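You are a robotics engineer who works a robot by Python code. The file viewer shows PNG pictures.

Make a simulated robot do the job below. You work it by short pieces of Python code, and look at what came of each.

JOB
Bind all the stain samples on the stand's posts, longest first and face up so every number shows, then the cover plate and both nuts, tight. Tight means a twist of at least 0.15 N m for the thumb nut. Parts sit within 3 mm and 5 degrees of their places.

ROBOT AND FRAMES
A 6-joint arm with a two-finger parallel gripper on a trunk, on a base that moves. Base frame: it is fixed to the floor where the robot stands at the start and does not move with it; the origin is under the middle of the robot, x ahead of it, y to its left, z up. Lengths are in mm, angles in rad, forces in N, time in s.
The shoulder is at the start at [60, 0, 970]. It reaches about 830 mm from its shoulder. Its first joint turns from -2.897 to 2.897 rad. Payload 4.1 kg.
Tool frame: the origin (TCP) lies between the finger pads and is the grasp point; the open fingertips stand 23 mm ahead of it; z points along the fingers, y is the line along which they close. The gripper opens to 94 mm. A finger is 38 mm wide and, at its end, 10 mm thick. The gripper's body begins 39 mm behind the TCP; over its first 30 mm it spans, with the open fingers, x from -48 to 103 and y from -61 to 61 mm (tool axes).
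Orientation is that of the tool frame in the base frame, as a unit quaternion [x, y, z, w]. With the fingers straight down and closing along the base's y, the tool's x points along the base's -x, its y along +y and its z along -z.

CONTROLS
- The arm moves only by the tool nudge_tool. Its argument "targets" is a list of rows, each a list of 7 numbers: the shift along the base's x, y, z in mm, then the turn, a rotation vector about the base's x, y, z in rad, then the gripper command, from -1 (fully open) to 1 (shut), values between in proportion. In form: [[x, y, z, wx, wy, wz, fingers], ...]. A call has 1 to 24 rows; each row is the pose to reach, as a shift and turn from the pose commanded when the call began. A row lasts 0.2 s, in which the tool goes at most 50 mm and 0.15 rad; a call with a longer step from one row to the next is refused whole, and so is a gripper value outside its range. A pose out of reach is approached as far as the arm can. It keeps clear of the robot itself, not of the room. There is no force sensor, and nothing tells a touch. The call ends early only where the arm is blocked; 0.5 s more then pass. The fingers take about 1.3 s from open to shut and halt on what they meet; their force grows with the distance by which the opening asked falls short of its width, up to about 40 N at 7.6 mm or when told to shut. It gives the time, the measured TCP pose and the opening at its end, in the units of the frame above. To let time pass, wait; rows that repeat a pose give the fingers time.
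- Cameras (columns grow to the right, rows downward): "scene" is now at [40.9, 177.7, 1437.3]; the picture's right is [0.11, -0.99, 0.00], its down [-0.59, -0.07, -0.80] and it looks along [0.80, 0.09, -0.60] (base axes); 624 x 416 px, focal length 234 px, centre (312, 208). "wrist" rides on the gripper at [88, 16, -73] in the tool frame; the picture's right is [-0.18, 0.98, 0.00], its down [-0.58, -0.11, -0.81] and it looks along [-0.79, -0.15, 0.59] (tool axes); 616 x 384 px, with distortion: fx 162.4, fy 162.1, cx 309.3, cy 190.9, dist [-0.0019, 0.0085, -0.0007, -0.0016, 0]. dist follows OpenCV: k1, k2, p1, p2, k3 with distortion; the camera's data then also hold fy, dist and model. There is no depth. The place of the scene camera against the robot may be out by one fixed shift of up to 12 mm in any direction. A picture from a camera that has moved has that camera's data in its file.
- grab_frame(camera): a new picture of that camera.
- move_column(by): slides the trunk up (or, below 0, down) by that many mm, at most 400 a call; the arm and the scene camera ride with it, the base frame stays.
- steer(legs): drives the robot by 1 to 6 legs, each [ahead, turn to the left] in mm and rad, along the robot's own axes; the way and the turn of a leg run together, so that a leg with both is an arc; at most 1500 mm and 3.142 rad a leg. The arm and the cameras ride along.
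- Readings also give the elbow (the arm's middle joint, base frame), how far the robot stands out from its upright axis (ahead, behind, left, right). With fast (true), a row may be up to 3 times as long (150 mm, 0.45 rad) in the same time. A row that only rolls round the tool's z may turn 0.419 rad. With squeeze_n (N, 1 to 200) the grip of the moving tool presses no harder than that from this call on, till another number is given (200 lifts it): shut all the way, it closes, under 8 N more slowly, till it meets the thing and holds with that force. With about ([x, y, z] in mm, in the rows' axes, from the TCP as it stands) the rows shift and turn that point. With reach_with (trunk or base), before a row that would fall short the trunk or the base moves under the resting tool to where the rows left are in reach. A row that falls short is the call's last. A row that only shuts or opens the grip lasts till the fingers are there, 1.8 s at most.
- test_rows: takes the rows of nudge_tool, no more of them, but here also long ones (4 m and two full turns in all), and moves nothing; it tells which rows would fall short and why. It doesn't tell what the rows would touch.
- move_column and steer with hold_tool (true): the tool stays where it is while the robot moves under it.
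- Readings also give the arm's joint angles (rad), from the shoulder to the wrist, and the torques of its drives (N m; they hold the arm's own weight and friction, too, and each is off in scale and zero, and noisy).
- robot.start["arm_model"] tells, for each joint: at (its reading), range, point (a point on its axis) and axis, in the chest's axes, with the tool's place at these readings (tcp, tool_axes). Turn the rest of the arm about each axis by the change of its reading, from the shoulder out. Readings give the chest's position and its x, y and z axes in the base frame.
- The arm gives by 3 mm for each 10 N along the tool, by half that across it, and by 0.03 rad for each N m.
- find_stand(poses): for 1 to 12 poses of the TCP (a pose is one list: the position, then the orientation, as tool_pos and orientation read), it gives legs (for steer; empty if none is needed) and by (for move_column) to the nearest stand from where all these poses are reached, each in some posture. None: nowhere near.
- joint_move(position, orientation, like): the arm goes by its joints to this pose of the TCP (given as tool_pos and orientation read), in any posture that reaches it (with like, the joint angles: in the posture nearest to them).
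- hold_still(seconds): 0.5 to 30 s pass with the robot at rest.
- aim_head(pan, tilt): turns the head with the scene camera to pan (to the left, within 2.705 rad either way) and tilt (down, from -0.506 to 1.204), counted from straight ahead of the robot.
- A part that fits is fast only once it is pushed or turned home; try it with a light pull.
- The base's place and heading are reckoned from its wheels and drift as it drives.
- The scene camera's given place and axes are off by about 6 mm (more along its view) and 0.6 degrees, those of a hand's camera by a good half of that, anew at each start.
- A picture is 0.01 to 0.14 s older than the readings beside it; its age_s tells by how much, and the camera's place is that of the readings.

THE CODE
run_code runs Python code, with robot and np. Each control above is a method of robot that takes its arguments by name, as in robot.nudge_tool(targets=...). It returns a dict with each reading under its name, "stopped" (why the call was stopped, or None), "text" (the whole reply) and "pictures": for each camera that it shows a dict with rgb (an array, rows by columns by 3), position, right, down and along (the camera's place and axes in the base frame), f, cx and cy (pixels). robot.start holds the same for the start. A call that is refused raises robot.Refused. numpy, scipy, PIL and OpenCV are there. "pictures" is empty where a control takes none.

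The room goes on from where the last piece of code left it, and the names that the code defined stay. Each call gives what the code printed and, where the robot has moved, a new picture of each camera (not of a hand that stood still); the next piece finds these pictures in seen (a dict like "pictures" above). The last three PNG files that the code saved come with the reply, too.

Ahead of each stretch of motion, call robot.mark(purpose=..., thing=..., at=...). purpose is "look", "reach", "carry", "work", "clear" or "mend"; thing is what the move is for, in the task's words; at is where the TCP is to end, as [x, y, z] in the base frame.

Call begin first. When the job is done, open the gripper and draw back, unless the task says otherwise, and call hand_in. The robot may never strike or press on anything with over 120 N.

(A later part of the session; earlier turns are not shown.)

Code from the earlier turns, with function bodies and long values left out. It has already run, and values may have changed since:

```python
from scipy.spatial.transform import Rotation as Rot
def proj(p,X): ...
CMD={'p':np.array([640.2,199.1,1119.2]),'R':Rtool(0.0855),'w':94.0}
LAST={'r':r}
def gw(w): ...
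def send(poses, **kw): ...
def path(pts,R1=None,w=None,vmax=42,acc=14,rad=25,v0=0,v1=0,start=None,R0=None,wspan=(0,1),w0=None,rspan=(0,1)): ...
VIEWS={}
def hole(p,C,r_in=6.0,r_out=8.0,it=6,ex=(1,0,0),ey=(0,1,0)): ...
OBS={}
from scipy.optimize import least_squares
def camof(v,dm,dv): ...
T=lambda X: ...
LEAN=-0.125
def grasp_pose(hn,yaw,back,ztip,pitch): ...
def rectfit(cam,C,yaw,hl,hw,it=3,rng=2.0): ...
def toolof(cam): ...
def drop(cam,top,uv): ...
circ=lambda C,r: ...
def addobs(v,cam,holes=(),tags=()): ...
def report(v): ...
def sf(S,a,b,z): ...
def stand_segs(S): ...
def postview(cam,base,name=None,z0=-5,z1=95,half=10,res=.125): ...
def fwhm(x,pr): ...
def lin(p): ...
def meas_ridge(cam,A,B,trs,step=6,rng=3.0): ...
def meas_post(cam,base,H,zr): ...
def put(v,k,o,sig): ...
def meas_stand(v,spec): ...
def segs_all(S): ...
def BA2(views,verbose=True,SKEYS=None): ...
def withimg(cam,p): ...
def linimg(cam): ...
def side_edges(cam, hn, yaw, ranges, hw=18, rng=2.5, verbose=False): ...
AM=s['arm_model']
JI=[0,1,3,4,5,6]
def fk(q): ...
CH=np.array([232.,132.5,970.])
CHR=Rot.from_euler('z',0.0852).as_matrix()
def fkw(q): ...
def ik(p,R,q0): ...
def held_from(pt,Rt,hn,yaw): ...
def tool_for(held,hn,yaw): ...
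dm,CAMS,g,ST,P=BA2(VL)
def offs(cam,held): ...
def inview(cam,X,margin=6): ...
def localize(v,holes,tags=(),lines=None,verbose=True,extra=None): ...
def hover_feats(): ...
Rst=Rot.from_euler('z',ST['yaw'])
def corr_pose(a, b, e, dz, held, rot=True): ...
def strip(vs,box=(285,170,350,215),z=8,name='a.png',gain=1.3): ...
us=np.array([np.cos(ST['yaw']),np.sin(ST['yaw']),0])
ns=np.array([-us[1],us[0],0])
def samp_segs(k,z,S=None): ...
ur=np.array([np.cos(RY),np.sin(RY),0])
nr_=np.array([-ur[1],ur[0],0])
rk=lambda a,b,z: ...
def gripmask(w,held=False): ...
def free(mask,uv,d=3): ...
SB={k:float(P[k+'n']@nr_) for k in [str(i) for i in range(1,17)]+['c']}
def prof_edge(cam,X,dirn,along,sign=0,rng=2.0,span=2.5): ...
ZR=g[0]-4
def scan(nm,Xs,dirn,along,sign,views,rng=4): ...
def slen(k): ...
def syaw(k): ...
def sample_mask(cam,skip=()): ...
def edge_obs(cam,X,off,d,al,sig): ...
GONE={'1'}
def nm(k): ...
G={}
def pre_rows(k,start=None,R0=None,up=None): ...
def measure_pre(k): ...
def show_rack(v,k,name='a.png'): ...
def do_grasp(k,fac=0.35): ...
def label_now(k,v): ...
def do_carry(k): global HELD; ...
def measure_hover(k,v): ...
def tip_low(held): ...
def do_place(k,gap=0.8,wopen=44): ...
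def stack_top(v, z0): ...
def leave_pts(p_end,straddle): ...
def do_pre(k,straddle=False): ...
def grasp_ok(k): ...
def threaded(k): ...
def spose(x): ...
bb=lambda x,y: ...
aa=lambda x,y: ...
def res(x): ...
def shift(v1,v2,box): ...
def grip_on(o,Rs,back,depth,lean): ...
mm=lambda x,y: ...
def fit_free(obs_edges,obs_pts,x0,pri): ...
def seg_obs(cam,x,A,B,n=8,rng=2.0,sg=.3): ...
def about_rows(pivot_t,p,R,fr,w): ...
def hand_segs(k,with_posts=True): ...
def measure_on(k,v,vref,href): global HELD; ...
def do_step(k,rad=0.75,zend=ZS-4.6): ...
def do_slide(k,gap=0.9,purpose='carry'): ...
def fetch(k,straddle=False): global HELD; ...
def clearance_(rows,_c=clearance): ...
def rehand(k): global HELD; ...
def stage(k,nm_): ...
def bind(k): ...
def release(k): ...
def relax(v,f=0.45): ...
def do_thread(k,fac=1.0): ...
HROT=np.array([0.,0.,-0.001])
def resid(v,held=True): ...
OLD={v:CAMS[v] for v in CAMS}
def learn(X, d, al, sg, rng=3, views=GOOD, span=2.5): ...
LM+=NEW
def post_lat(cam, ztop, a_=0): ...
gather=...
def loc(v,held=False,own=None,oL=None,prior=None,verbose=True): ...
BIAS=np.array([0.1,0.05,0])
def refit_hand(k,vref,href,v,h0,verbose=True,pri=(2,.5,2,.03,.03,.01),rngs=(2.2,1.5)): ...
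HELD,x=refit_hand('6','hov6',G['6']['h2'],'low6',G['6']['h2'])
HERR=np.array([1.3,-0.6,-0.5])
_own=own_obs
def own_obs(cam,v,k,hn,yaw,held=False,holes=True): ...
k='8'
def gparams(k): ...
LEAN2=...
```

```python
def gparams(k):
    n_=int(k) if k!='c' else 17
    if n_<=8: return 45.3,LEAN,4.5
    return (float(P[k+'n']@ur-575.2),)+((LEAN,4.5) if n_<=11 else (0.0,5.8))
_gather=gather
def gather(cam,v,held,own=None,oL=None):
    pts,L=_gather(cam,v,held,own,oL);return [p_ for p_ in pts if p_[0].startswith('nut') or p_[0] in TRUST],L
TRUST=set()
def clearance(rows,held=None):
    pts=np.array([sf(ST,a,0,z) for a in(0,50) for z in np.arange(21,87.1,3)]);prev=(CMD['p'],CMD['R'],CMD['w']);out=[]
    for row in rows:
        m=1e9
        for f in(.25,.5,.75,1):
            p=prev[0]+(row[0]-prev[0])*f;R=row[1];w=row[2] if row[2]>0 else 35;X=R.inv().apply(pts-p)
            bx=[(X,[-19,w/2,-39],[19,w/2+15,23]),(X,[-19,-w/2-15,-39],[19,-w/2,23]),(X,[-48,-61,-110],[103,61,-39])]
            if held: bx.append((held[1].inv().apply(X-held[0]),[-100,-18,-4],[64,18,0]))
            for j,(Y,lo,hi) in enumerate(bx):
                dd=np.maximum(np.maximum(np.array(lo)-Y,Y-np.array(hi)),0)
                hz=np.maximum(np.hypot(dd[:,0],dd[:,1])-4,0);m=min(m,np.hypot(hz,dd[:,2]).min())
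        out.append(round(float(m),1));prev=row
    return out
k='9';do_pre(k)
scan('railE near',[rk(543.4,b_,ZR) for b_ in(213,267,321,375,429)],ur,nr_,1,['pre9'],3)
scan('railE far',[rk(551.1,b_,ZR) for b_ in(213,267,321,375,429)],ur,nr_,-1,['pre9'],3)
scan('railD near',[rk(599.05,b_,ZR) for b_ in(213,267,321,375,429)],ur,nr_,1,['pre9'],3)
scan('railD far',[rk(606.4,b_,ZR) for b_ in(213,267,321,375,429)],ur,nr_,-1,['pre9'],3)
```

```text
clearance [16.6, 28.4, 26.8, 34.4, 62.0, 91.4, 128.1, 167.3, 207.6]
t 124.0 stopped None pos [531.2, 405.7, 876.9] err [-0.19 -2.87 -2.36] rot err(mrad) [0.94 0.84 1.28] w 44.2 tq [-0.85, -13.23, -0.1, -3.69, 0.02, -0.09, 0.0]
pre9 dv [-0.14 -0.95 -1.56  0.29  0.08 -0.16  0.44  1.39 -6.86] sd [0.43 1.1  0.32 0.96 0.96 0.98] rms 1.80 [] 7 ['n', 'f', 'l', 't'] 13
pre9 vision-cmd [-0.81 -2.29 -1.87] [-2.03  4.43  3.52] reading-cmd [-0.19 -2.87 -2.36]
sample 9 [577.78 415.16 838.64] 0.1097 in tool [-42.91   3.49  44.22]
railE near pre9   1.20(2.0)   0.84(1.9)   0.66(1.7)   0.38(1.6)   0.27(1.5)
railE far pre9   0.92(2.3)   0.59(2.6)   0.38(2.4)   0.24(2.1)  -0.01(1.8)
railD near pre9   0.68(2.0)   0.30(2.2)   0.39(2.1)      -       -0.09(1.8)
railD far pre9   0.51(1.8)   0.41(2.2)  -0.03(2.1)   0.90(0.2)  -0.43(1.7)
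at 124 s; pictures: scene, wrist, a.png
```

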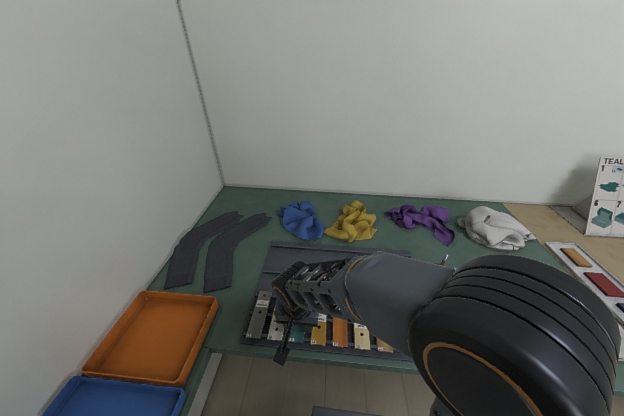

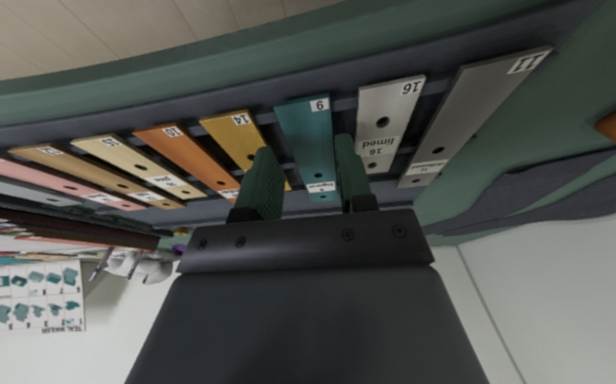

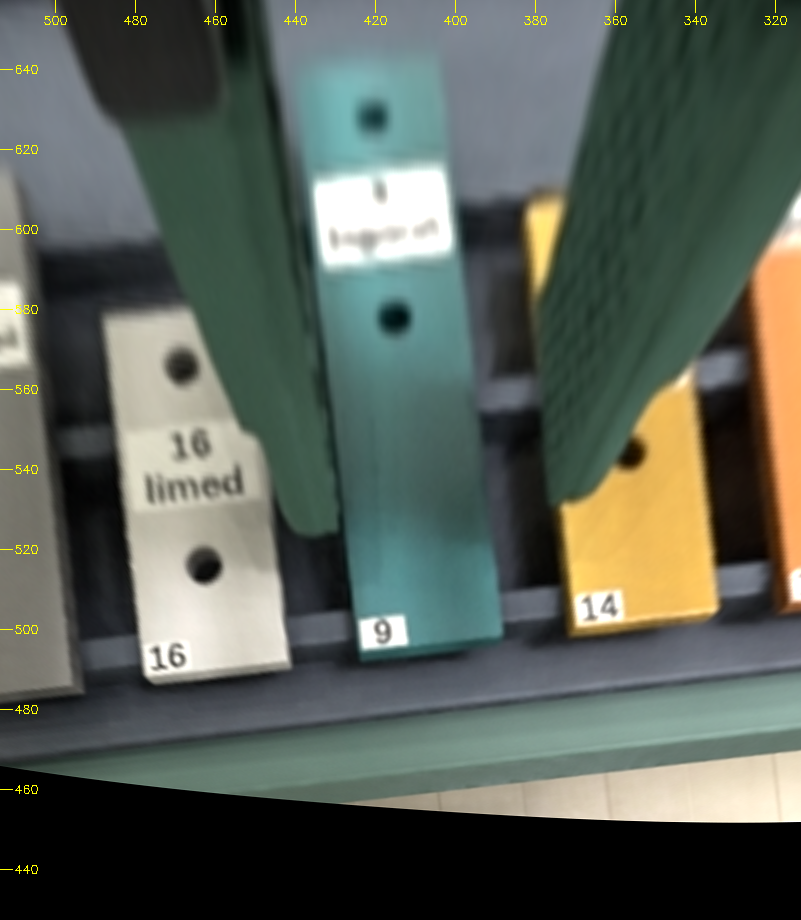

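```python
NEAR=[str(i) for i in range(9,17)]+['c']
def near_obs(v):
    cam=CAMS[v];gm=gripmask(VIEWS[v]['r']['gripper_width'])
    for k_ in NEAR:
        if k_ in GONE or (v.startswith('grip') and v[4:]==k_): continue
        for e_ in 'nf':
            X=P[k_+e_]
            if inview(cam,X,8) and np.linalg.norm(X-cam['position'])<330 and all(free(gm,q,1) for q in proj(cam,[X+7*d_ for d_ in(ur,-ur,nr_,-nr_)])):
                with np.errstate(all='ignore'): C,uv,dia=hole(cam,X)
                if np.isfinite(uv).all() and 6<dia<9.8 and np.linalg.norm(C-X)<4: OBS[(v,k_+e_)]=uv
def near_BA(vs):
    keys=[k_+e_ for k_ in NEAR for e_ in 'nf'];Ls={v:gather(CAMS[v],v,False)[1] for v in vs}
    def un(x): return x[:6*len(vs)].reshape(-1,6),{k_:np.r_[xy,g[0]] for k_,xy in zip(keys,x[6*len(vs):].reshape(-1,2))}
    def res(x):
        dv,Q=un(x);e=[]
        for v,c in [(v,camof(v,dm,dv[i])) for i,v in enumerate(vs)]+[(v,OLD[v]) for v in('W1','S1')]:
            ks=[k_ for k_ in keys if (v,k_) in OBS];e.append(((proj(c,[Q[k_] for k_ in ks])-[OBS[(v,k_)] for k_ in ks])/.15).ravel())
            L=Ls.get(v)
            if L: e.append(((proj(c,[l[0] for l in L])-[l[1] for l in L])*[l[2] for l in L]).sum(1)/[l[3] for l in L])
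        e.append((dv/[.9,.9,.9,.001,.001,.0015]).ravel());e.append([(np.linalg.norm(Q[k_+'f']-Q[k_+'n'])-50)/.05 for k_ in NEAR]);return np.concatenate(e)
    f=least_squares(res,np.r_[np.zeros(6*len(vs)),np.ravel([P[k_][:2] for k_ in keys])],loss='soft_l1',x_scale='jac');dv,Q=un(f.x)
    print('rms',np.sqrt(np.mean(f.fun**2)),dv*[1,1,1,1e3,1e3,1e3]);print({k_:(np.round([Q[k_+'n']@ur,Q[k_+'n']@nr_],2).tolist(),round(float(np.arctan2(*(Q[k_+'f']-Q[k_+'n'])[1::-1])),3)) for k_ in NEAR})
    P.update(Q)
    for i,v in enumerate(vs): CAMS[v]=camof(v,dm,dv[i])
near_obs('pre9');print([k_ for v,k_ in OBS if v=='pre9']);near_BA(['pre9'])
for nm_,a_,sg in(('E near',543.4,1),('E far',551.1,-1),('D near',599.05,1),('D far',606.4,-1)): scan(nm_,[rk(a_,b_,ZR) for b_ in(159,213,267,321,375,429)],ur,nr_,sg,['pre9'],3)
c_=CAMS['pre9']
for k_ in('9','14','16','10','11'):
    yw=syaw(k_);u=np.array([np.cos(yw),np.sin(yw),0]);n=np.array([-u[1],u[0],0]);C,uv,sz=rectfit(c_,P[k_+'n']-(slen(k_)-4.5)*u+11.6*n,yw,3.7,5.8);print(k_,round((C-P[k_+'n'])@u+slen(k_),2),round((C-P[k_+'n'])@n,2),np.round(sz,1))
```

```text
['9n', '9f', '10n', '11n', '11f', '12n', '12f', '13n', '15n', '15f', '16n']
rms 0.7431103492021027 [[-0.42 -1.79 -1.83  1.3  -0.68 -2.67]]
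{'9': ([619.24, 348.09], 0.109), '10': ([611.55, 240.01], 0.113), '11': ([603.41, 456.48], 0.105), '12': ([595.43, 132.15], 0.113), '13': ([587.64, 78.3], 0.106), '14': ([579.24, 293.52], 0.115), '15': ([571.48, 186.27], 0.105), '16': ([563.37, 402.15], 0.1), 'c': ([554.98, 23.65], 0.111)}
E near pre9  -2.92(2.2)   0.29(1.9)   0.10(2.0)   0.14(1.7)  -0.01(1.5)   0.07(1.4)
E far pre9   0.28(0.5)  -0.01(2.2)  -0.14(2.4)  -0.19(2.4)  -0.16(2.0)  -0.27(1.8)
D near pre9  -0.59(0.2)  -0.44(1.9)  -0.58(2.4)  -0.29(2.1)      -       -0.41(1.9)
D far pre9  -0.62(0.2)  -0.59(1.8)  -0.53(1.9)  -0.63(2.0)   1.32(0.2)  -0.72(1.8)
9 4.51 11.75 [ 7.6 11.6]
14 4.5 12.78 [ 7.9 11.3]
16 2.07 13.78 [6.3 8.2]
10 4.33 11.79 [ 8.  12.3]
11 4.63 11.6 [ 6.6 11.6]
at 124 s; pictures: none, as the robot has not moved
```

```python
for l in LM:
    a_=l['X']@ur
    if 595<a_<610 and abs(l['d']@ur)>.9: l['X']=l['X']-ur*.33;l['sig']=.3
for a_,sg in((543.5,1),(550.95,-1)):
    for b_ in [51+54*i for i in range(8)]: LM.append(dict(X=rk(a_,b_,ZR),d=ur,al=nr_,sg=sg,sig=.3,b=b_,under=None))
    for k_ in NEAR[:-1]:
        for db in(-10,10): LM.append(dict(X=rk(a_,SB[k_]+db,ZR),d=ur,al=nr_,sg=sg,sig=.3,b=SB[k_]+db,under=k_))
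TRUST={k_+e_ for k_ in NEAR for e_ in 'nf'}
def gparams(k):
    n_=int(k) if k!='c' else 17
    return (float(P[k+'n']@ur-574.8),)+((LEAN,4.5) if n_<=11 else (0.0,5.8))
cam,hn,yw=loc('pre9',own='9',prior=[1,1,.01]);G['9']=dict(hn=hn,yaw=yw);print(hn,yw)
def do_carry(k):
    global HELD
    HELD=G[k]['held'];GONE.add(k)
    p,R=tool_for(HELD,[ST['x'],ST['y'],ST['z']+94.5],ST['yaw']);n_=int(k) if k!='c' else 17
    robot.mark(purpose='carry',thing=nm(k),at=list(map(float,p-[0,0,94.5-4*n_-4])))
    p=p-HERR;R=Rot.from_rotvec(-HROT)*R
    top=p+[0,0,12];up=CMD['p']+[0,0,55];d=top-up;d[2]=0;L=np.linalg.norm(d);d/=L
    if L<260: up=np.r_[CMD['p'][:2],top[2]];pts=[up,top,p];rad=[45,14]
    else: pts=[up,top-d*130,top,p];rad=[40,60,14]
    rows=path(pts,R,vmax=46,acc=12,rad=rad,rspan=(.12,.85))
    rows=rows[:-1]+[(p+[0,0,3],R,0),(p,R,0)]
    cl=clearance(rows,HELD);print('clearance',cl[-8:]);assert min(cl[:-2])>4.5 and min(cl)>2
    send(rows);return measure_hover(k,'hov'+k)
HELD=do_grasp(k,0.6);assert grasp_ok(k)
a,b,e=do_carry(k);bind(k)
```

```text
pre9 dv [-0.44 -2.07 -1.72  1.99 -0.22 -1.8   0.08  0.03 -0.75] sd [0.1  0.18 0.15 0.5  0.78 0.55] rms 1.75 ['10n', '11f', '11n', '12f', '12n', '13f', '13n', '15f', '15n', '16n', 'cf'] 13 ['n', 'f', 'l', 't'] 13
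pre9 vision-cmd [-1.11 -3.46 -2.01] [-0.34  4.13  1.88] reading-cmd [-0.19 -2.87 -2.36]
[577.37 413.99 838.64] 0.10804968277858208
t 126.0 stopped None pos [530.8, 410.3, 856.4] err [-0.2  -0.67 -1.77] rot err(mrad) [ 1.59 -0.64 -4.61] w 35.0 tq [-0.72, -13.65, -0.02, -3.57, 0.02, -0.09, 0.01]
grip9 dv [-0.63 -0.69 -2.69  2.17  0.27  0.05  0.09  0.97 -3.86] sd [0.1  0.14 0.14 0.43 0.82 0.45] rms 1.87 ['10n', '11f', '11n', '12f', '12n', '13f', '13n', '15f', '15n', '16n', 'cf'] 8 ['n', 'f', 'l', 't'] 3
grip9 vision-cmd [-0.93 -1.1  -1.69] [ 2.79 -1.82 -2.39] reading-cmd [-0.2  -0.67 -1.77]
in tool [-44.96   0.08  23.85] yaw in tool -0.0000 depth 4.97 shift [0.09 0.97 0.  ]
label [25.24  0.05] [20.5 32.3]
clearance [152.2, 119.8, 84.4, 43.1, 17.1, 13.9, 7.0, 4.0]
t 129.5 stopped None pos [694.1, -2.1, 948.9] err [ 1.32 -2.19  0.03] rot err(mrad) [1.59 0.91 0.57] w 35.0 tq [-1.35, -15.26, 0.04, -4.51, 0.01, -0.17, 0.09]
hov9 dv [ 0.85 -1.94  0.5  -0.41  0.16 -0.63] sd [0.17 0.22 0.17 0.7  0.85 0.73] rms 0.58 ['nutf', 'nutn'] 58
hov9 vision-cmd [ 1.19 -2.36 -0.25] [3.08 1.67 0.57] reading-cmd [ 1.32 -2.19  0.03]
near hole [-0.45 -1.58 94.7 ] far hole [-0.45 -1.5  94.65] rot mrad [3.33 1.09 1.57]
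label [25.27  0.02] [20.5 32.1]
slip [ 0.03 -0.03]
in-hand change [ 0.13  0.02 -0.03 -0.23  0.18  0.38] n 28 of 28 rms 0.31
near hole [-0.31 -1.55 94.67] far hole [-0.31 -1.46 94.61] rot mrad [3.1  1.27 1.96]
t 130.9 stopped None pos [693.4, 1.0, 924.6] err [ 0.54  0.19 -1.53] rot err(mrad) [1.59 0.91 0.57] w 35.0 tq [-1.26, -15.4, -0.17, -4.15, 0.09, -0.15, -0.01]
thr9 dv [ 0.99 -1.13 -1.07  1.55  0.34 -2.14] sd [0.16 0.26 0.16 0.78 0.87 0.94] rms 0.66 ['nutf', 'nutn'] 62
thr9 vision-cmd [ 0.93 -0.87 -0.51] [ 2.32  1.86 -0.06] reading-cmd [ 0.54  0.19 -1.53]
in-hand change [-0.01  0.06  0.03  0.7  -0.06  0.68] n 28 of 28 rms 1.24
near hole [-0.11  0.67 71.68] far hole [-0.11  0.77 71.6 ] rot mrad [3.09 1.53 2.  ]
t 132.7 stopped None pos [693.1, -0.5, 920.2] err [-0.05 -0.76  0.91] rot err(mrad) [ 1.72  0.92 -1.41] w 35.0 tq [-2.28, -15.48, -0.27, -4.7, 0.23, -0.43, 0.08]
stp9 dv [ 2.11 -0.91  0.24  0.91 -0.37 -0.3 ] sd [0.14 0.2  0.15 0.65 0.84 0.7 ] rms 0.55 ['nutf', 'nutn'] 62
stp9 vision-cmd [ 1.2  -0.93  0.43] [ 2.7   3.06 -1.55] reading-cmd [-0.05 -0.76  0.91]
in-hand change [-0.03  0.01 -0.    2.35  0.26  0.01] n 28 of 28 rms 0.14
near hole [ 0.28 -0.09 65.73] far hole [ 0.28 -0.06 65.58] rot mrad [6.04 2.89 0.51]
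t 133.8 stopped None pos [694.3, -0.3, 893.9] err [ 1.25 -0.6  -0.01] rot err(mrad) [3.22 5.07 0.73] w 35.0 tq [-1.53, -16.16, 0.19, -3.95, 0.09, -0.19, -0.01]
low9 dv [ 0.61 -0.91  0.18 -0.11  0.57 -0.45] sd [0.13 0.18 0.14 0.54 0.83 0.73] rms 0.55 ['nutf', 'nutn'] 58
low9 vision-cmd [ 1.37 -0.63  0.28] [ 3.47  1.83 -0.6 ] reading-cmd [ 1.25 -0.6  -0.01]
in-hand change [-0.04  0.06  0.23  0.14 -3.65  0.93] n 27 of 28 rms 0.37
near hole [ 0.39  0.35 40.49] far hole [ 0.39  0.47 40.59] rot mrad [ 6.71 -2.1   2.38]
t 134.6 stopped None pos [694.3, -0.2, 893.9] err [ 1.25 -0.5  -0.01] rot err(mrad) [ 1.72  0.92 -1.41] w 44.0 tq [-1.27, -16.09, -0.14, -4.06, 0.1, -0.08, 0.03]
stack top [35.38 35.25] expected 36
at 135 s; pictures: scene, wrist
```

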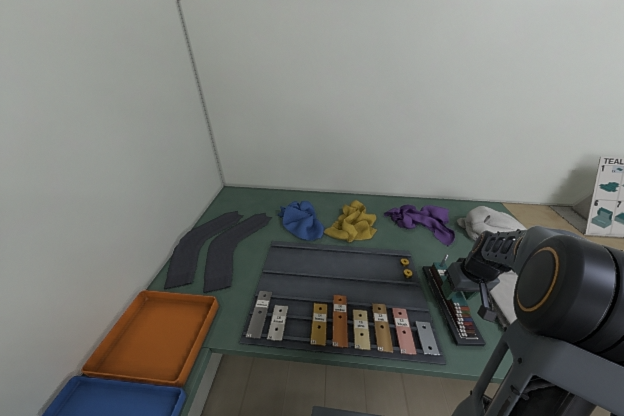

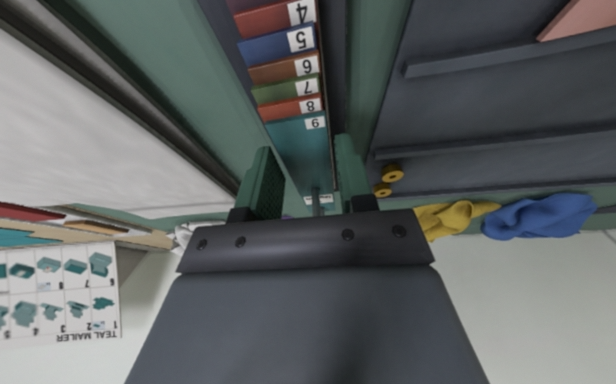

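```python
def resid_own(v,k,hn,yw):
    cam=CAMS[v];G0=set(GONE);GONE.discard(k);pts,L=gather(cam,v,False,k);GONE.update(G0)
    print(v,{p_[0]:np.round(proj(cam,p_[1])[0]-p_[2],2).tolist() for p_ in pts});print([(int(l[0]@ur),int(l[0]@nr_),round(float((proj(cam,l[0])[0]-l[1])@l[2]),2)) for l in L])
    op,oE=own_obs(cam,v,k,hn,yw);M=np.array([[np.cos(yw),np.sin(yw),0],[-np.sin(yw),np.cos(yw),0]])
    print({p_[0]:np.round(proj(cam,hn+p_[1]@M)[0]-p_[2],2).tolist() for p_ in op},[(l[0].tolist(),round(float((proj(cam,hn+l[0]@M)[0]-l[1])@l[2]),2)) for l in oE])
resid_own('pre9','9',G['9']['hn'],G['9']['yaw']);resid_own('grip9','9',G['9']['hg'],G['9']['yg'])
```

```text
pre9 {'10n': [0.07, -0.1], '11f': [-0.08, -0.05], '11n': [-0.07, -0.01], '12f': [0.03, 0.07], '12n': [-0.06, 0.04], '13f': [-0.01, 0.18], '13n': [-0.28, 0.01], '15f': [-0.0, 0.03], '15n': [-0.04, -0.18], '16n': [0.07, -0.04], 'cf': [1.03, -0.43]}
[(653, 320, 0.43), (653, 428, -0.05), (598, 321, -0.17), (598, 429, -0.19), (605, 320, 0.06), (738, 446, 0.06), (738, 466, 0.23), (543, 321, -0.03), (543, 374, 0.21), (543, 428, 0.15), (550, 320, 0.07), (550, 375, 0.05), (550, 428, 0.25)]
{'n': [0.08, 0.02], 'f': [0.15, -0.18], 'l': [-0.24, -0.09], 't': [0.16, 0.29]} [([-68.0, 18.0], -0.14), ([-68.0, -18.0], -0.2), ([-59.0, 18.0], -0.0), ([-59.0, -18.0], -0.0), ([-50.0, -18.0], 0.77), ([-41.0, -18.0], 1.25), ([-32.0, -18.0], 0.13), ([-23.0, -18.0], -1.63), ([-14.0, -18.0], 0.05), ([-5.0, -18.0], 0.01), ([4.0, -18.0], 0.06), ([49.0, -18.0], -0.03), ([58.0, -18.0], 0.07)]
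grip9 {'10n': [0.05, -0.01], '11f': [-0.26, 0.05], '11n': [0.1, -0.08], '12f': [-0.21, 0.16], '12n': [-0.41, -0.06], '13f': [0.03, 0.16], '13n': [-0.03, 0.0], '15f': [-0.21, -0.01], '15n': [0.09, 0.03], '16n': [0.06, -0.05], 'cf': [1.63, -0.55]}
[(653, 428, 0.23), (598, 429, -0.2), (605, 428, -0.1), (543, 321, 0.16), (543, 374, 0.26), (543, 428, 0.2), (550, 320, 0.14), (550, 428, 0.29)]
{'n': [0.06, -0.02], 'f': [0.08, -0.06], 'l': [-0.15, -0.05], 't': [-0.07, 0.12]} [([-5.0, -18.0], -0.16), ([4.0, -18.0], 0.06), ([49.0, -18.0], 0.1)]
at 135 s; pictures: none, as the robot has not moved
```

```python
def gather(cam,v,held,own=None,oL=None):
    pts,L=_gather(cam,v,held,own,oL);return [p_ for p_ in pts if p_[0].startswith('nut') or (p_[0] in TRUST and np.linalg.norm(p_[1]-cam['position'])<280)],L
HERR=np.array([1.2,-0.9,-0.5]);TYP=np.array([1.25,-0.65,-0.5])
k='10';a,b,e=fetch(k);bind(k)
```

```text
clearance [19.6, 26.8, 25.9, 38.3, 68.4, 101.9, 142.0, 184.6, 226.5]
t 137.3 stopped None pos [542.6, 302.5, 878.8] err [-0.23  1.19 -0.46] rot err(mrad) [ 1.41 -3.13 -2.71] w 44.0 tq [-0.84, -9.94, 0.18, -3.68, 0.01, -0.08, 0.02]
pre10 dv [-0.08 -2.13 -2.06  0.23 -2.61 -1.09  0.07  0.08 -3.43] sd [0.08 0.23 0.12 0.44 0.66 0.5 ] rms 1.24 ['12n', '13f', '13n', '14n', '15n', '16f', '16n', 'cn'] 41 ['n', 'f', 'l'] 20
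pre10 vision-cmd [-0.25  1.11 -0.12] [ 1.57 -3.54 -3.74] reading-cmd [-0.23  1.19 -0.46]
sample 10 [581.57 305.78 838.64] 0.1093 in tool [-33.6   -0.88  45.19]
t 139.3 stopped None pos [543.3, 302.2, 857.1] err [1.   1.24 0.09] rot err(mrad) [ 3.88 -2.63 -0.56] w 35.5 tq [-1.51, -9.53, -0.11, -3.4, 0.01, -0.07, 0.03]
grip10 dv [-0.2  -0.88 -2.21  3.65 -1.72  1.39 -0.14  0.01 -1.22] sd [0.08 0.14 0.14 0.31 0.84 0.43] rms 1.46 ['11f', '12n', '13f', '13n', '14n', '16f', 'cf', 'cn'] 29 ['n', 'f', 'l'] 3
grip10 vision-cmd [ 0.22  0.24 -0.12] [ 4.44 -4.27 -1.53] reading-cmd [1.   1.24 0.09]
in tool [-36.52   0.24  23.1 ] yaw in tool -0.0009 depth 4.56 shift [-0.14  0.01  0.  ]
label [25.16 -0.05] [21.1 32.2]
clearance [145.0, 115.4, 78.5, 40.0, 16.6, 13.8, 7.0, 4.0]
t 142.3 stopped None pos [701.6, 0.8, 949.1] err [ 0.33 -0.9  -0.18] rot err(mrad) [ 1.06  1.27 -4.43] w 35.5 tq [-1.07, -15.4, -0.05, -4.37, 0.07, -0.13, 0.01]
hov10 dv [ 0.67 -0.5  -1.76  1.29  0.45 -2.05] sd [0.19 0.29 0.17 0.91 0.92 0.93] rms 0.61 ['nutf', 'nutn'] 55
hov10 vision-cmd [ 0.77 -0.85  0.32] [ 0.38  2.53 -3.42] reading-cmd [ 0.33 -0.9  -0.18]
near hole [-0.46  0.05 95.23] far hole [-0.46 -0.07 95.11] rot mrad [ 0.83  2.42 -2.42]
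label [25.48  0.06] [21.7 31.9]
slip [0.32 0.11]
in-hand change [ 0.05  0.03  0.03 -0.66  1.21  0.32] n 25 of 28 rms 1.25
near hole [-0.41  0.08 95.26] far hole [-0.42 -0.03 95.08] rot mrad [ 0.16  3.63 -2.1 ]
t 143.8 stopped None pos [701.7, 1.5, 926.2] err [ 0.14 -0.23  0.01] rot err(mrad) [ 1.06  1.27 -4.43] w 35.5 tq [-2.88, -14.66, -0.08, -5.52, 0.47, -0.79, 0.05]
thr10 dv [ 2.12 -0.41  0.2   0.3   0.28 -1.38] sd [0.15 0.22 0.15 0.65 0.84 0.82] rms 0.58 ['nutf', 'nutn'] 59
thr10 vision-cmd [ 0.97 -0.17  0.37] [ 1.64  3.69 -4.11] reading-cmd [ 0.14 -0.23  0.01]
in-hand change [ 0.18  0.1  -0.06 -2.39 -1.58  1.91] n 25 of 27 rms 0.66
near hole [ 0.35  0.78 72.11] far hole [ 0.35  0.74 71.96] rot mrad [-0.77  2.97 -0.87]
t 145.6 stopped None pos [702.3, 1.1, 922.1] err [0.85 0.04 3.15] rot err(mrad) [ 1.54 -6.71 -0.51] w 35.5 tq [-1.46, -10.73, -0.38, -3.26, 0.14, -0.63, 0.04]
stp10 dv [ 1.89 -0.03 -0.97  0.29  0.43 -1.14] sd [0.15 0.21 0.15 0.63 0.86 0.8 ] rms 0.64 ['nutf', 'nutn'] 60
stp10 vision-cmd [ 1.11 -0.3   3.44] [ 1.23 -7.58 -1.49] reading-cmd [0.85 0.04 3.15]
in-hand change [ -0.15   0.15   2.15  -2.33 -39.04   2.7 ] n 27 of 27 rms 2.18
near hole [ 0.28  0.21 70.52] far hole [ 0.22  0.44 72.87] rot mrad [ -5.53 -47.09   4.49]
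Traceback (most recent call last):
  File "code70", line 5, in <module>
    k='10';a,b,e=fetch(k);bind(k)
                          ~~~~^^^
  File "code56", line 13, in bind
    do_step(k);a,b,e,x=stage(k,'stp');assert abs(x[4])<.008 and max(a[2],b[2])<ZS-2.5,'step'
                                             ^^^^^^^^^^^^^^^^^^^^^^^^^^^^^^^^^^^^^^^^
AssertionError: step
at 146 s; pictures: scene, wrist, a.png
```

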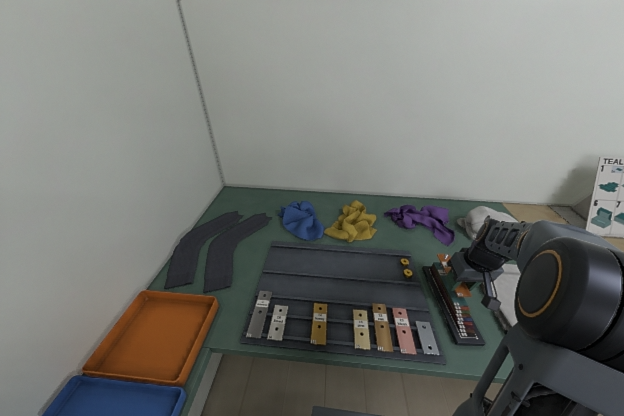

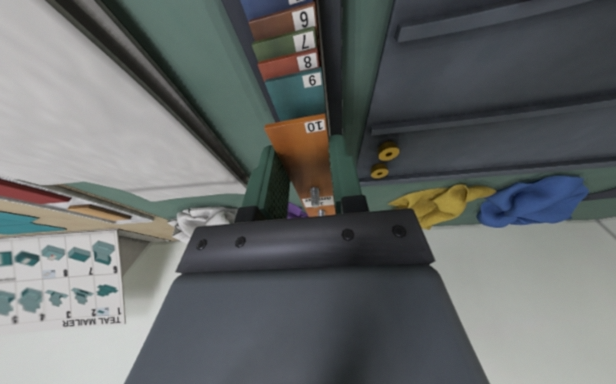

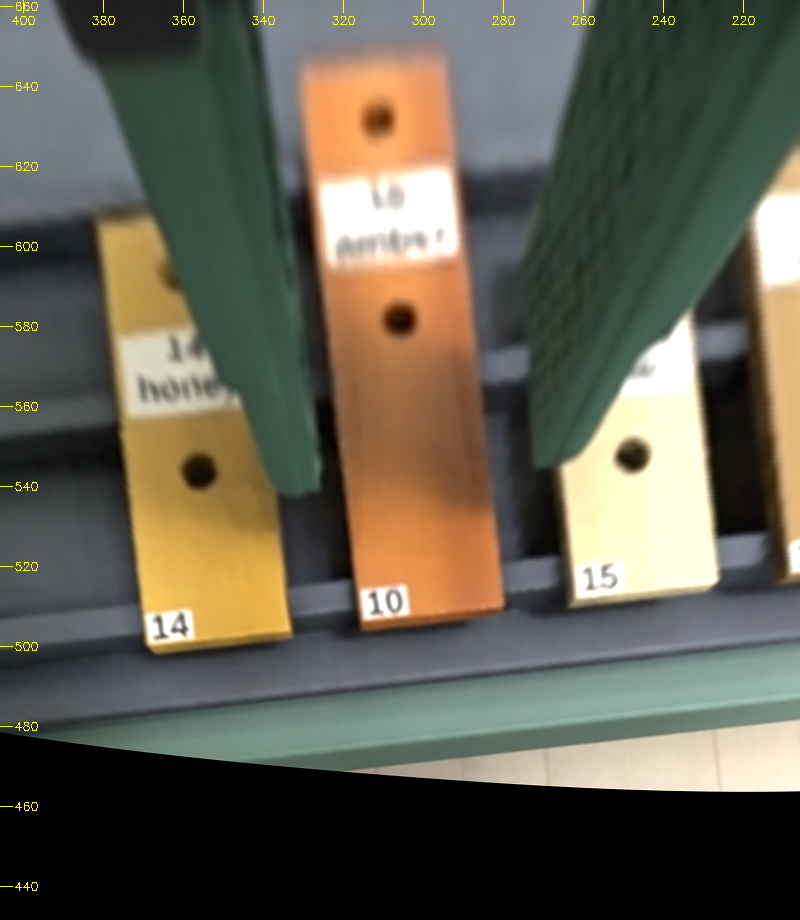

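```python
def jac_at(q,X):
    # torque about each joint from a force at X (N -> N m), and from a moment
    Jf=[];Jm=[]
    for j in JI:
        a=np.array(AM['axis'][j],float);o=np.array(AM['point'][j],float)
        for i in reversed(range(j)):
            ai=np.array(AM['axis'][i],float)
            if np.linalg.norm(ai)<.5: continue
            Ri=Rot.from_rotvec(ai/np.linalg.norm(ai)*(q[i]-AM['at'][i]));oi=np.array(AM['point'][i],float);o=oi+Ri.apply(o-oi);a=Ri.apply(a)
        o=CH+CHR@o;a=CHR@a;Jf.append(np.cross(a,X-o)/1000);Jm.append(a)
    return np.array(Jf),np.array(Jm)
free_t=np.array([VIEWS[v]['r']['joint torques'] for v in VIEWS if v.startswith('hov')])[:,JI];print(free_t.mean(0),free_t.std(0))
def wrench(v,base=None):
    r_=VIEWS[v]['r'];t=np.array(r_['joint torques'])[JI]-(np.array([-1.1,-15.3,-4.35,.04,-.12,.04]) if base is None else base);sg=np.array([.3,.5,.25,.08,.07,.04]);out=[]
    z=r_['tool_pos'][2]-17.5-ST['z']
    for a_ in(0,25,50):
        Jf,Jm=jac_at(r_['joint angles'],sf(ST,a_,0,z));F,rs=np.linalg.lstsq(-Jf/sg[:,None],t/sg,rcond=None)[:2];out.append((a_,Rst.inv().apply(F).round(1).tolist(),round(float(rs[0]),1)))
    return out
for v in VIEWS:
    if v[:3] in('thr','stp') or v in('W9','W10','m3c','m3d','m3e'): print(v,wrench(v)[1], np.round(offs.__call__ and 0))if False else print(v,wrench(v)[1])
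print(wrench('thr10'),wrench('stp10'))
strip(['hov10','thr10','stp10'],(295,175,340,218),10)
```

```text
[ -1.08 -15.23  -4.66   0.04  -0.11   0.04] [0.24 0.4  0.22 0.07 0.05 0.04]
W9 (25, [0.9, 0.1, -1.2], 0.8)
W10 (25, [-0.1, 0.1, -0.2], 2.2)
thr2 (25, [-0.2, -0.3, -0.3], 1.3)
thr3 (25, [0.1, -0.1, -0.5], 0.4)
m3c (25, [-1.6, -0.2, -0.0], 3.0)
m3d (25, [0.6, -0.0, -0.8], 1.0)
m3e (25, [0.8, 0.0, -1.3], 10.9)
thr4 (25, [-0.6, -0.1, 0.2], 4.1)
stp4 (25, [-0.5, 0.3, 0.9], 1.3)
thr5 (25, [0.3, 0.9, -0.2], 7.4)
stp5 (25, [0.3, -0.3, -1.0], 3.3)
thr6 (25, [0.1, -0.1, -0.1], 2.4)
stp6 (25, [0.3, -0.5, -0.3], 5.0)
thr7 (25, [1.8, 0.3, -0.2], 3.5)
stp7 (25, [1.0, -0.1, -0.8], 1.4)
thr8 (25, [-0.2, 0.1, 0.6], 0.5)
stp8 (25, [-0.2, -0.3, 0.4], 0.9)
thr9 (25, [-0.4, -0.4, 0.3], 1.2)
stp9 (25, [-2.7, -0.3, 0.9], 6.1)
thr10 (25, [-5.5, -0.6, 1.6], 3.9)
stp10 (25, [-6.5, 1.1, 9.2], 7.2)
[(0, [-5.3, -0.8, 1.4], 3.6), (25, [-5.5, -0.6, 1.6], 3.9), (50, [-5.8, -0.5, 1.7], 4.1)] [(0, [-5.5, 1.2, 9.2], 4.8), (25, [-6.5, 1.1, 9.2], 7.2), (50, [-7.4, 1.0, 8.9], 12.1)]
at 146 s; pictures: a.png
```

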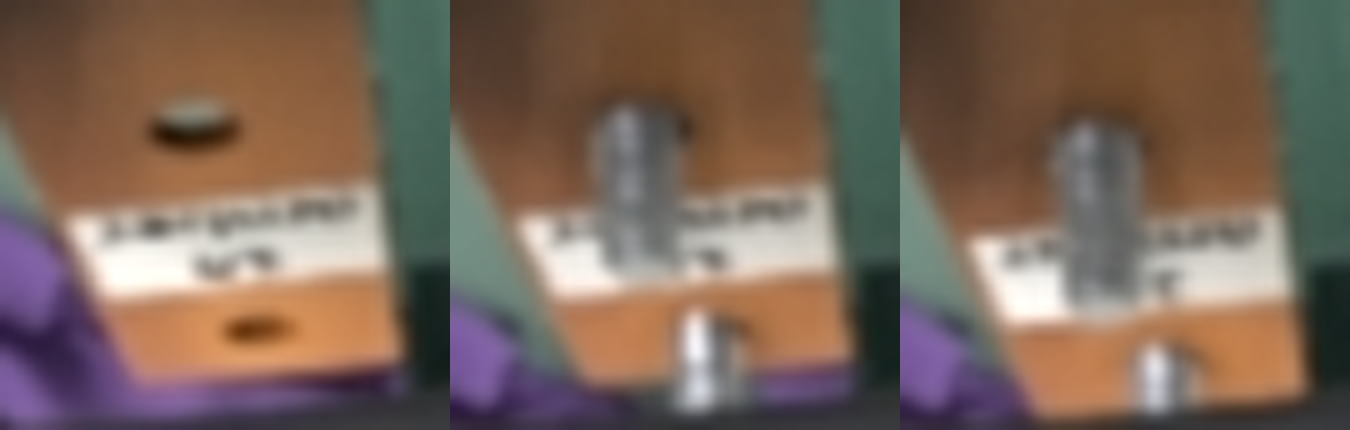

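```python
HELD,x=refit_hand('10','hov10',G['10']['h2'],'stp10',HELD,rngs=(2.2,1.5,1.2));a,b,e=offs(CAMS['stp10'],HELD)
piv=HELD[0];dR=Rst*Rot.from_rotvec([0,0.036,0])*Rst.inv();A=CMD['p']+CMD['R'].apply(piv)
R=dR*CMD['R'];p=A+Rst.apply([-1.5,-0.25,4.8])-R.apply(piv)
robot.mark(purpose='mend',thing=nm('10'),at=list(map(float,p)))
send(about_rows(piv,p,R,(.5,1),0))
a,b,e,x=measure_on('10','m10a','hov10',G['10']['h2']);print(wrench('m10a'))
```

```text
in-hand change [-0.15  0.05  0.16  5.73 -0.3   0.48] n 27 of 27 rms 2.00
near hole [ 0.12  0.25 70.67] far hole [ 0.07  0.51 73.04] rot mrad [  0.19 -47.38   5.1 ]
t 146.5 stopped None pos [703.4, 0.8, 923.0] err [ 2.79  0.15 -2.15] rot err(mrad) [ 0.09 -0.64  1.36] w 35.5 tq [-1.61, -16.73, -0.11, -4.58, -0.04, -0.02, 0.0]
m10a dv [ 0.67  0.29 -0.99  0.29  0.04 -0.37] sd [0.14 0.19 0.14 0.62 0.82 0.69] rms 0.47 ['nutf', 'nutn'] 61
m10a vision-cmd [ 2.31 -0.77 -1.75] [0.92 1.09 0.77] reading-cmd [ 2.79  0.15 -2.15]
in-hand change [ -0.13  -0.03   0.76  -0.57 -13.43  -0.56] n 25 of 27 rms 0.83
near hole [-0.56 -0.6  70.72] far hole [-0.56 -0.26 71.53] rot mrad [  1.1  -16.22   6.77]
[(0, [1.0, -0.7, -2.3], 6.0), (25, [1.2, -0.7, -2.2], 5.7), (50, [1.4, -0.6, -2.1], 5.8)]
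at 146 s; pictures: scene, wrist
```

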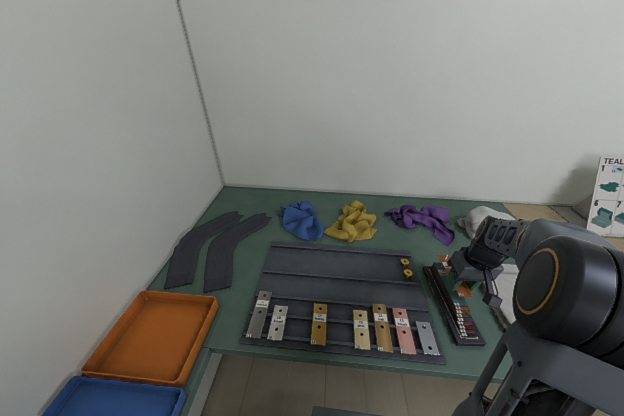

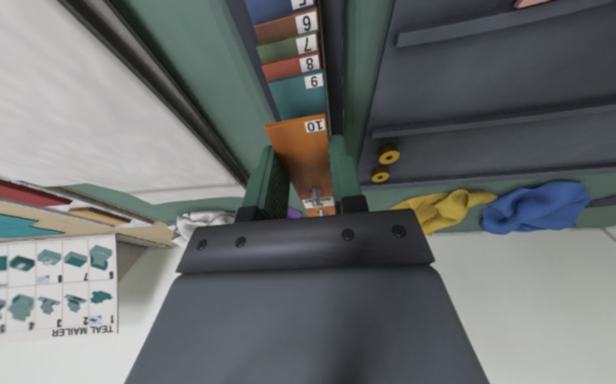

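```python
ZS=69.8
def do_step(k,v,ra=1.05,rb=0.7,zend=ZS-3.6,da=0.0,rot=False,f=0.6):
    a,b,e=G[k]['abe'];rx=relax(v,f);a=a-rx;b=b-rx;z=(a[2]+b[2])/2;t=np.array([BIAS[0]+da,BIAS[1],0])
    p,R=corr_pose(a-t,b-t,e,0,HELD,rot=rot)
    seq=[(0,0,ZS-.1)]+[(ra*np.cos(t),rb*np.sin(t),ZS-.7-.3*i) for i,t in enumerate(np.pi+np.arange(7)*2*np.pi/6)]+[(0,0,zend)]
    send([(p+us*x_+ns*y_+[0,0,zz-z],R,0) for x_,y_,zz in seq])
robot.mark(purpose='mend',thing=nm('10'),at=list(map(float,CMD['p']-[0,0,27])))
do_step('10','m10a',da=-0.7,rot=[0,1,.7])
a,b,e,x=measure_on('10','m10b','hov10',G['10']['h2']);print(wrench('m10b'))
```

```text
t 148.5 stopped None pos [702.0, 1.3, 920.1] err [ 0.67 -0.09 -0.4 ] rot err(mrad) [ 0.09 -2.81 -1.87] w 35.5 tq [-0.31, -15.44, -0.15, -4.05, -0.37, 0.41, 0.08]
m10b dv [ 0.02 -0.25 -0.02  0.79  0.45 -0.93] sd [0.15 0.2  0.15 0.66 0.87 0.74] rms 0.58 ['nutf', 'nutn'] 63
m10b vision-cmd [ 0.94 -0.44  0.49] [ 0.48 -2.47 -1.64] reading-cmd [ 0.67 -0.09 -0.4 ]
in-hand change [ 0.02  0.02 -0.   -1.45 -0.05  0.06] n 25 of 27 rms 1.89
near hole [-1.19  0.29 67.82] far hole [-1.19  0.28 67.99] rot mrad [-1.42 -3.47 -0.31]
[(0, [3.9, 0.7, -1.6], 3.5), (25, [4.0, 0.6, -1.6], 4.2), (50, [4.2, 0.5, -1.5], 5.1)]
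at 149 s; pictures: scene, wrist
```

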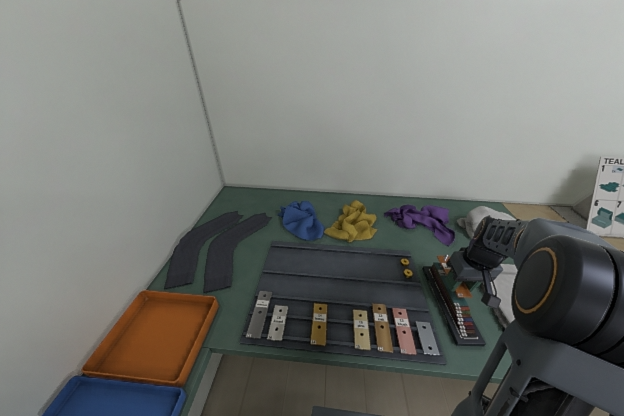

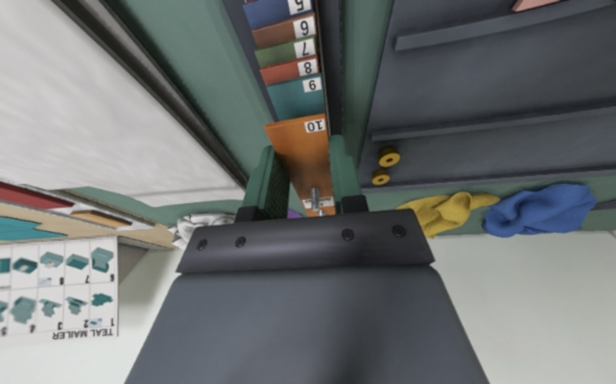

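```python
def force(v): return np.array(wrench(v)[1][1])
def slide_to(k,v,zt,c=(0.1,0.05),purpose='carry',fac=.7,vmax=12):
    a,b,e=G[k]['abe'];F=force(v);F=np.where(np.abs(F)>1.8,F,0);rx=relax(v,0.3)
    t=np.array([c[0],c[1],0]);el=np.array([F[0]*.11,F[1]*.11,0])
    p,R=corr_pose((a-t-rx)*fac-el,(b-t-rx)*fac-el,e,zt-(a[2]+b[2])/2,HELD,rot=False)
    robot.mark(purpose=purpose,thing=nm(k),at=list(map(float,p)))
    z0=CMD['p'][2];rows=path([p],R,vmax=vmax,acc=4)
    send([(np.r_[p[:2],r_[0][2]],R,0) for r_ in rows])
slide_to('10','m10b',57,c=(-.5,.05),purpose='mend',fac=.9)
a,b,e,x=measure_on('10','m10c','hov10',G['10']['h2']);print(wrench('m10c'),tip_low(HELD))
```

```text
t 149.4 stopped None pos [702.4, 1.1, 909.7] err [ 0.07 -0.33  0.11] rot err(mrad) [1.65 1.34 0.22] w 35.5 tq [-0.36, -16.68, 0.19, -4.18, -0.17, -0.13, 0.09]
m10c dv [ 2.26 -0.79 -0.31  0.8  -0.19 -2.33] sd [0.15 0.22 0.14 0.68 0.81 0.87] rms 0.60 ['nutf', 'nutn'] 61
m10c vision-cmd [ 0.21 -1.17 -0.08] [ 0.5   1.59 -1.28] reading-cmd [ 0.07 -0.33  0.11]
in-hand change [ 0.02  0.01 -0.02 -0.46  0.19  0.06] n 25 of 27 rms 0.77
near hole [-1.1  -0.41 56.17] far hole [-1.1  -0.4  56.14] rot mrad [-1.12  0.7   0.11]
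[(0, [1.3, 1.2, -1.2], 5.8), (25, [1.5, 1.1, -1.4], 5.8), (50, [1.8, 0.9, -1.6], 6.2)] 7.1716431729233925
at 149 s; pictures: scene, wrist
```

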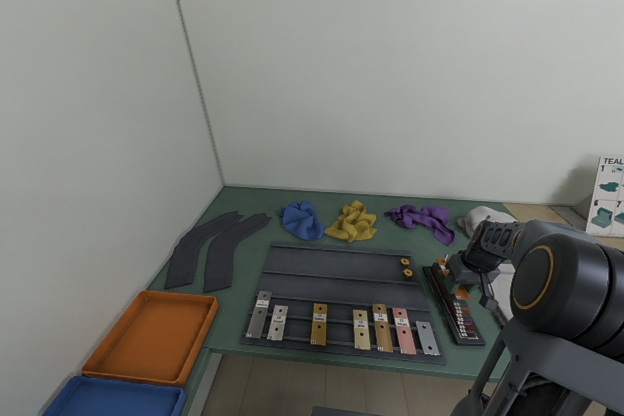

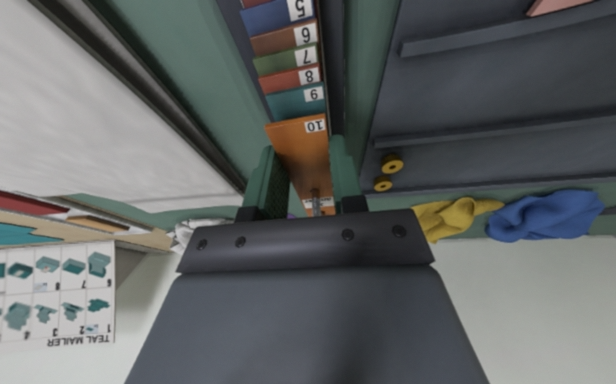

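```python
TH=3.95
slide_to('10','m10c',TH*9-.2+tip_low(HELD)+.9,c=(-.55,.05),purpose='mend')
a,b,e,x=measure_on('10','low10','hov10',G['10']['h2']);print(wrench('low10'));assert abs(x[4])<.012
release('10')
```

```text
t 150.4 stopped None pos [703.6, 1.0, 895.9] err [ 1.16 -0.7  -0.96] rot err(mrad) [-0.13  1.27 -6.01] w 35.5 tq [-0.74, -15.92, 0.03, -4.36, -0.02, 0.05, 0.08]
low10 dv [ 1.73 -0.41 -0.28  0.08  0.81 -0.99] sd [0.14 0.19 0.14 0.58 0.91 0.78] rms 0.57 ['nutf', 'nutn'] 60
low10 vision-cmd [ 1.2  -1.08 -0.88] [ 0.06  1.29 -3.22] reading-cmd [ 1.16 -0.7  -0.96]
in-hand change [-0.07 -0.    0.01  2.25  0.48 -0.01] n 25 of 27 rms 0.79
near hole [-0.02 -0.33 42.65] far hole [-0.02 -0.42 42.6 ] rot mrad [ 0.64  0.97 -1.84]
[(0, [1.5, 0.2, -1.4], 1.0), (25, [1.6, 0.2, -1.4], 0.8), (50, [1.8, 0.2, -1.4], 0.7)]
t 151.1 stopped None pos [703.6, 1.1, 895.8] err [ 1.16 -0.6  -1.06] rot err(mrad) [-0.13  1.27 -6.01] w 43.9 tq [-1.21, -16.91, -0.05, -4.1, -0.02, -0.07, 0.04]
stack top [38.93 40.88] expected 40
at 151 s; pictures: scene, wrist
```

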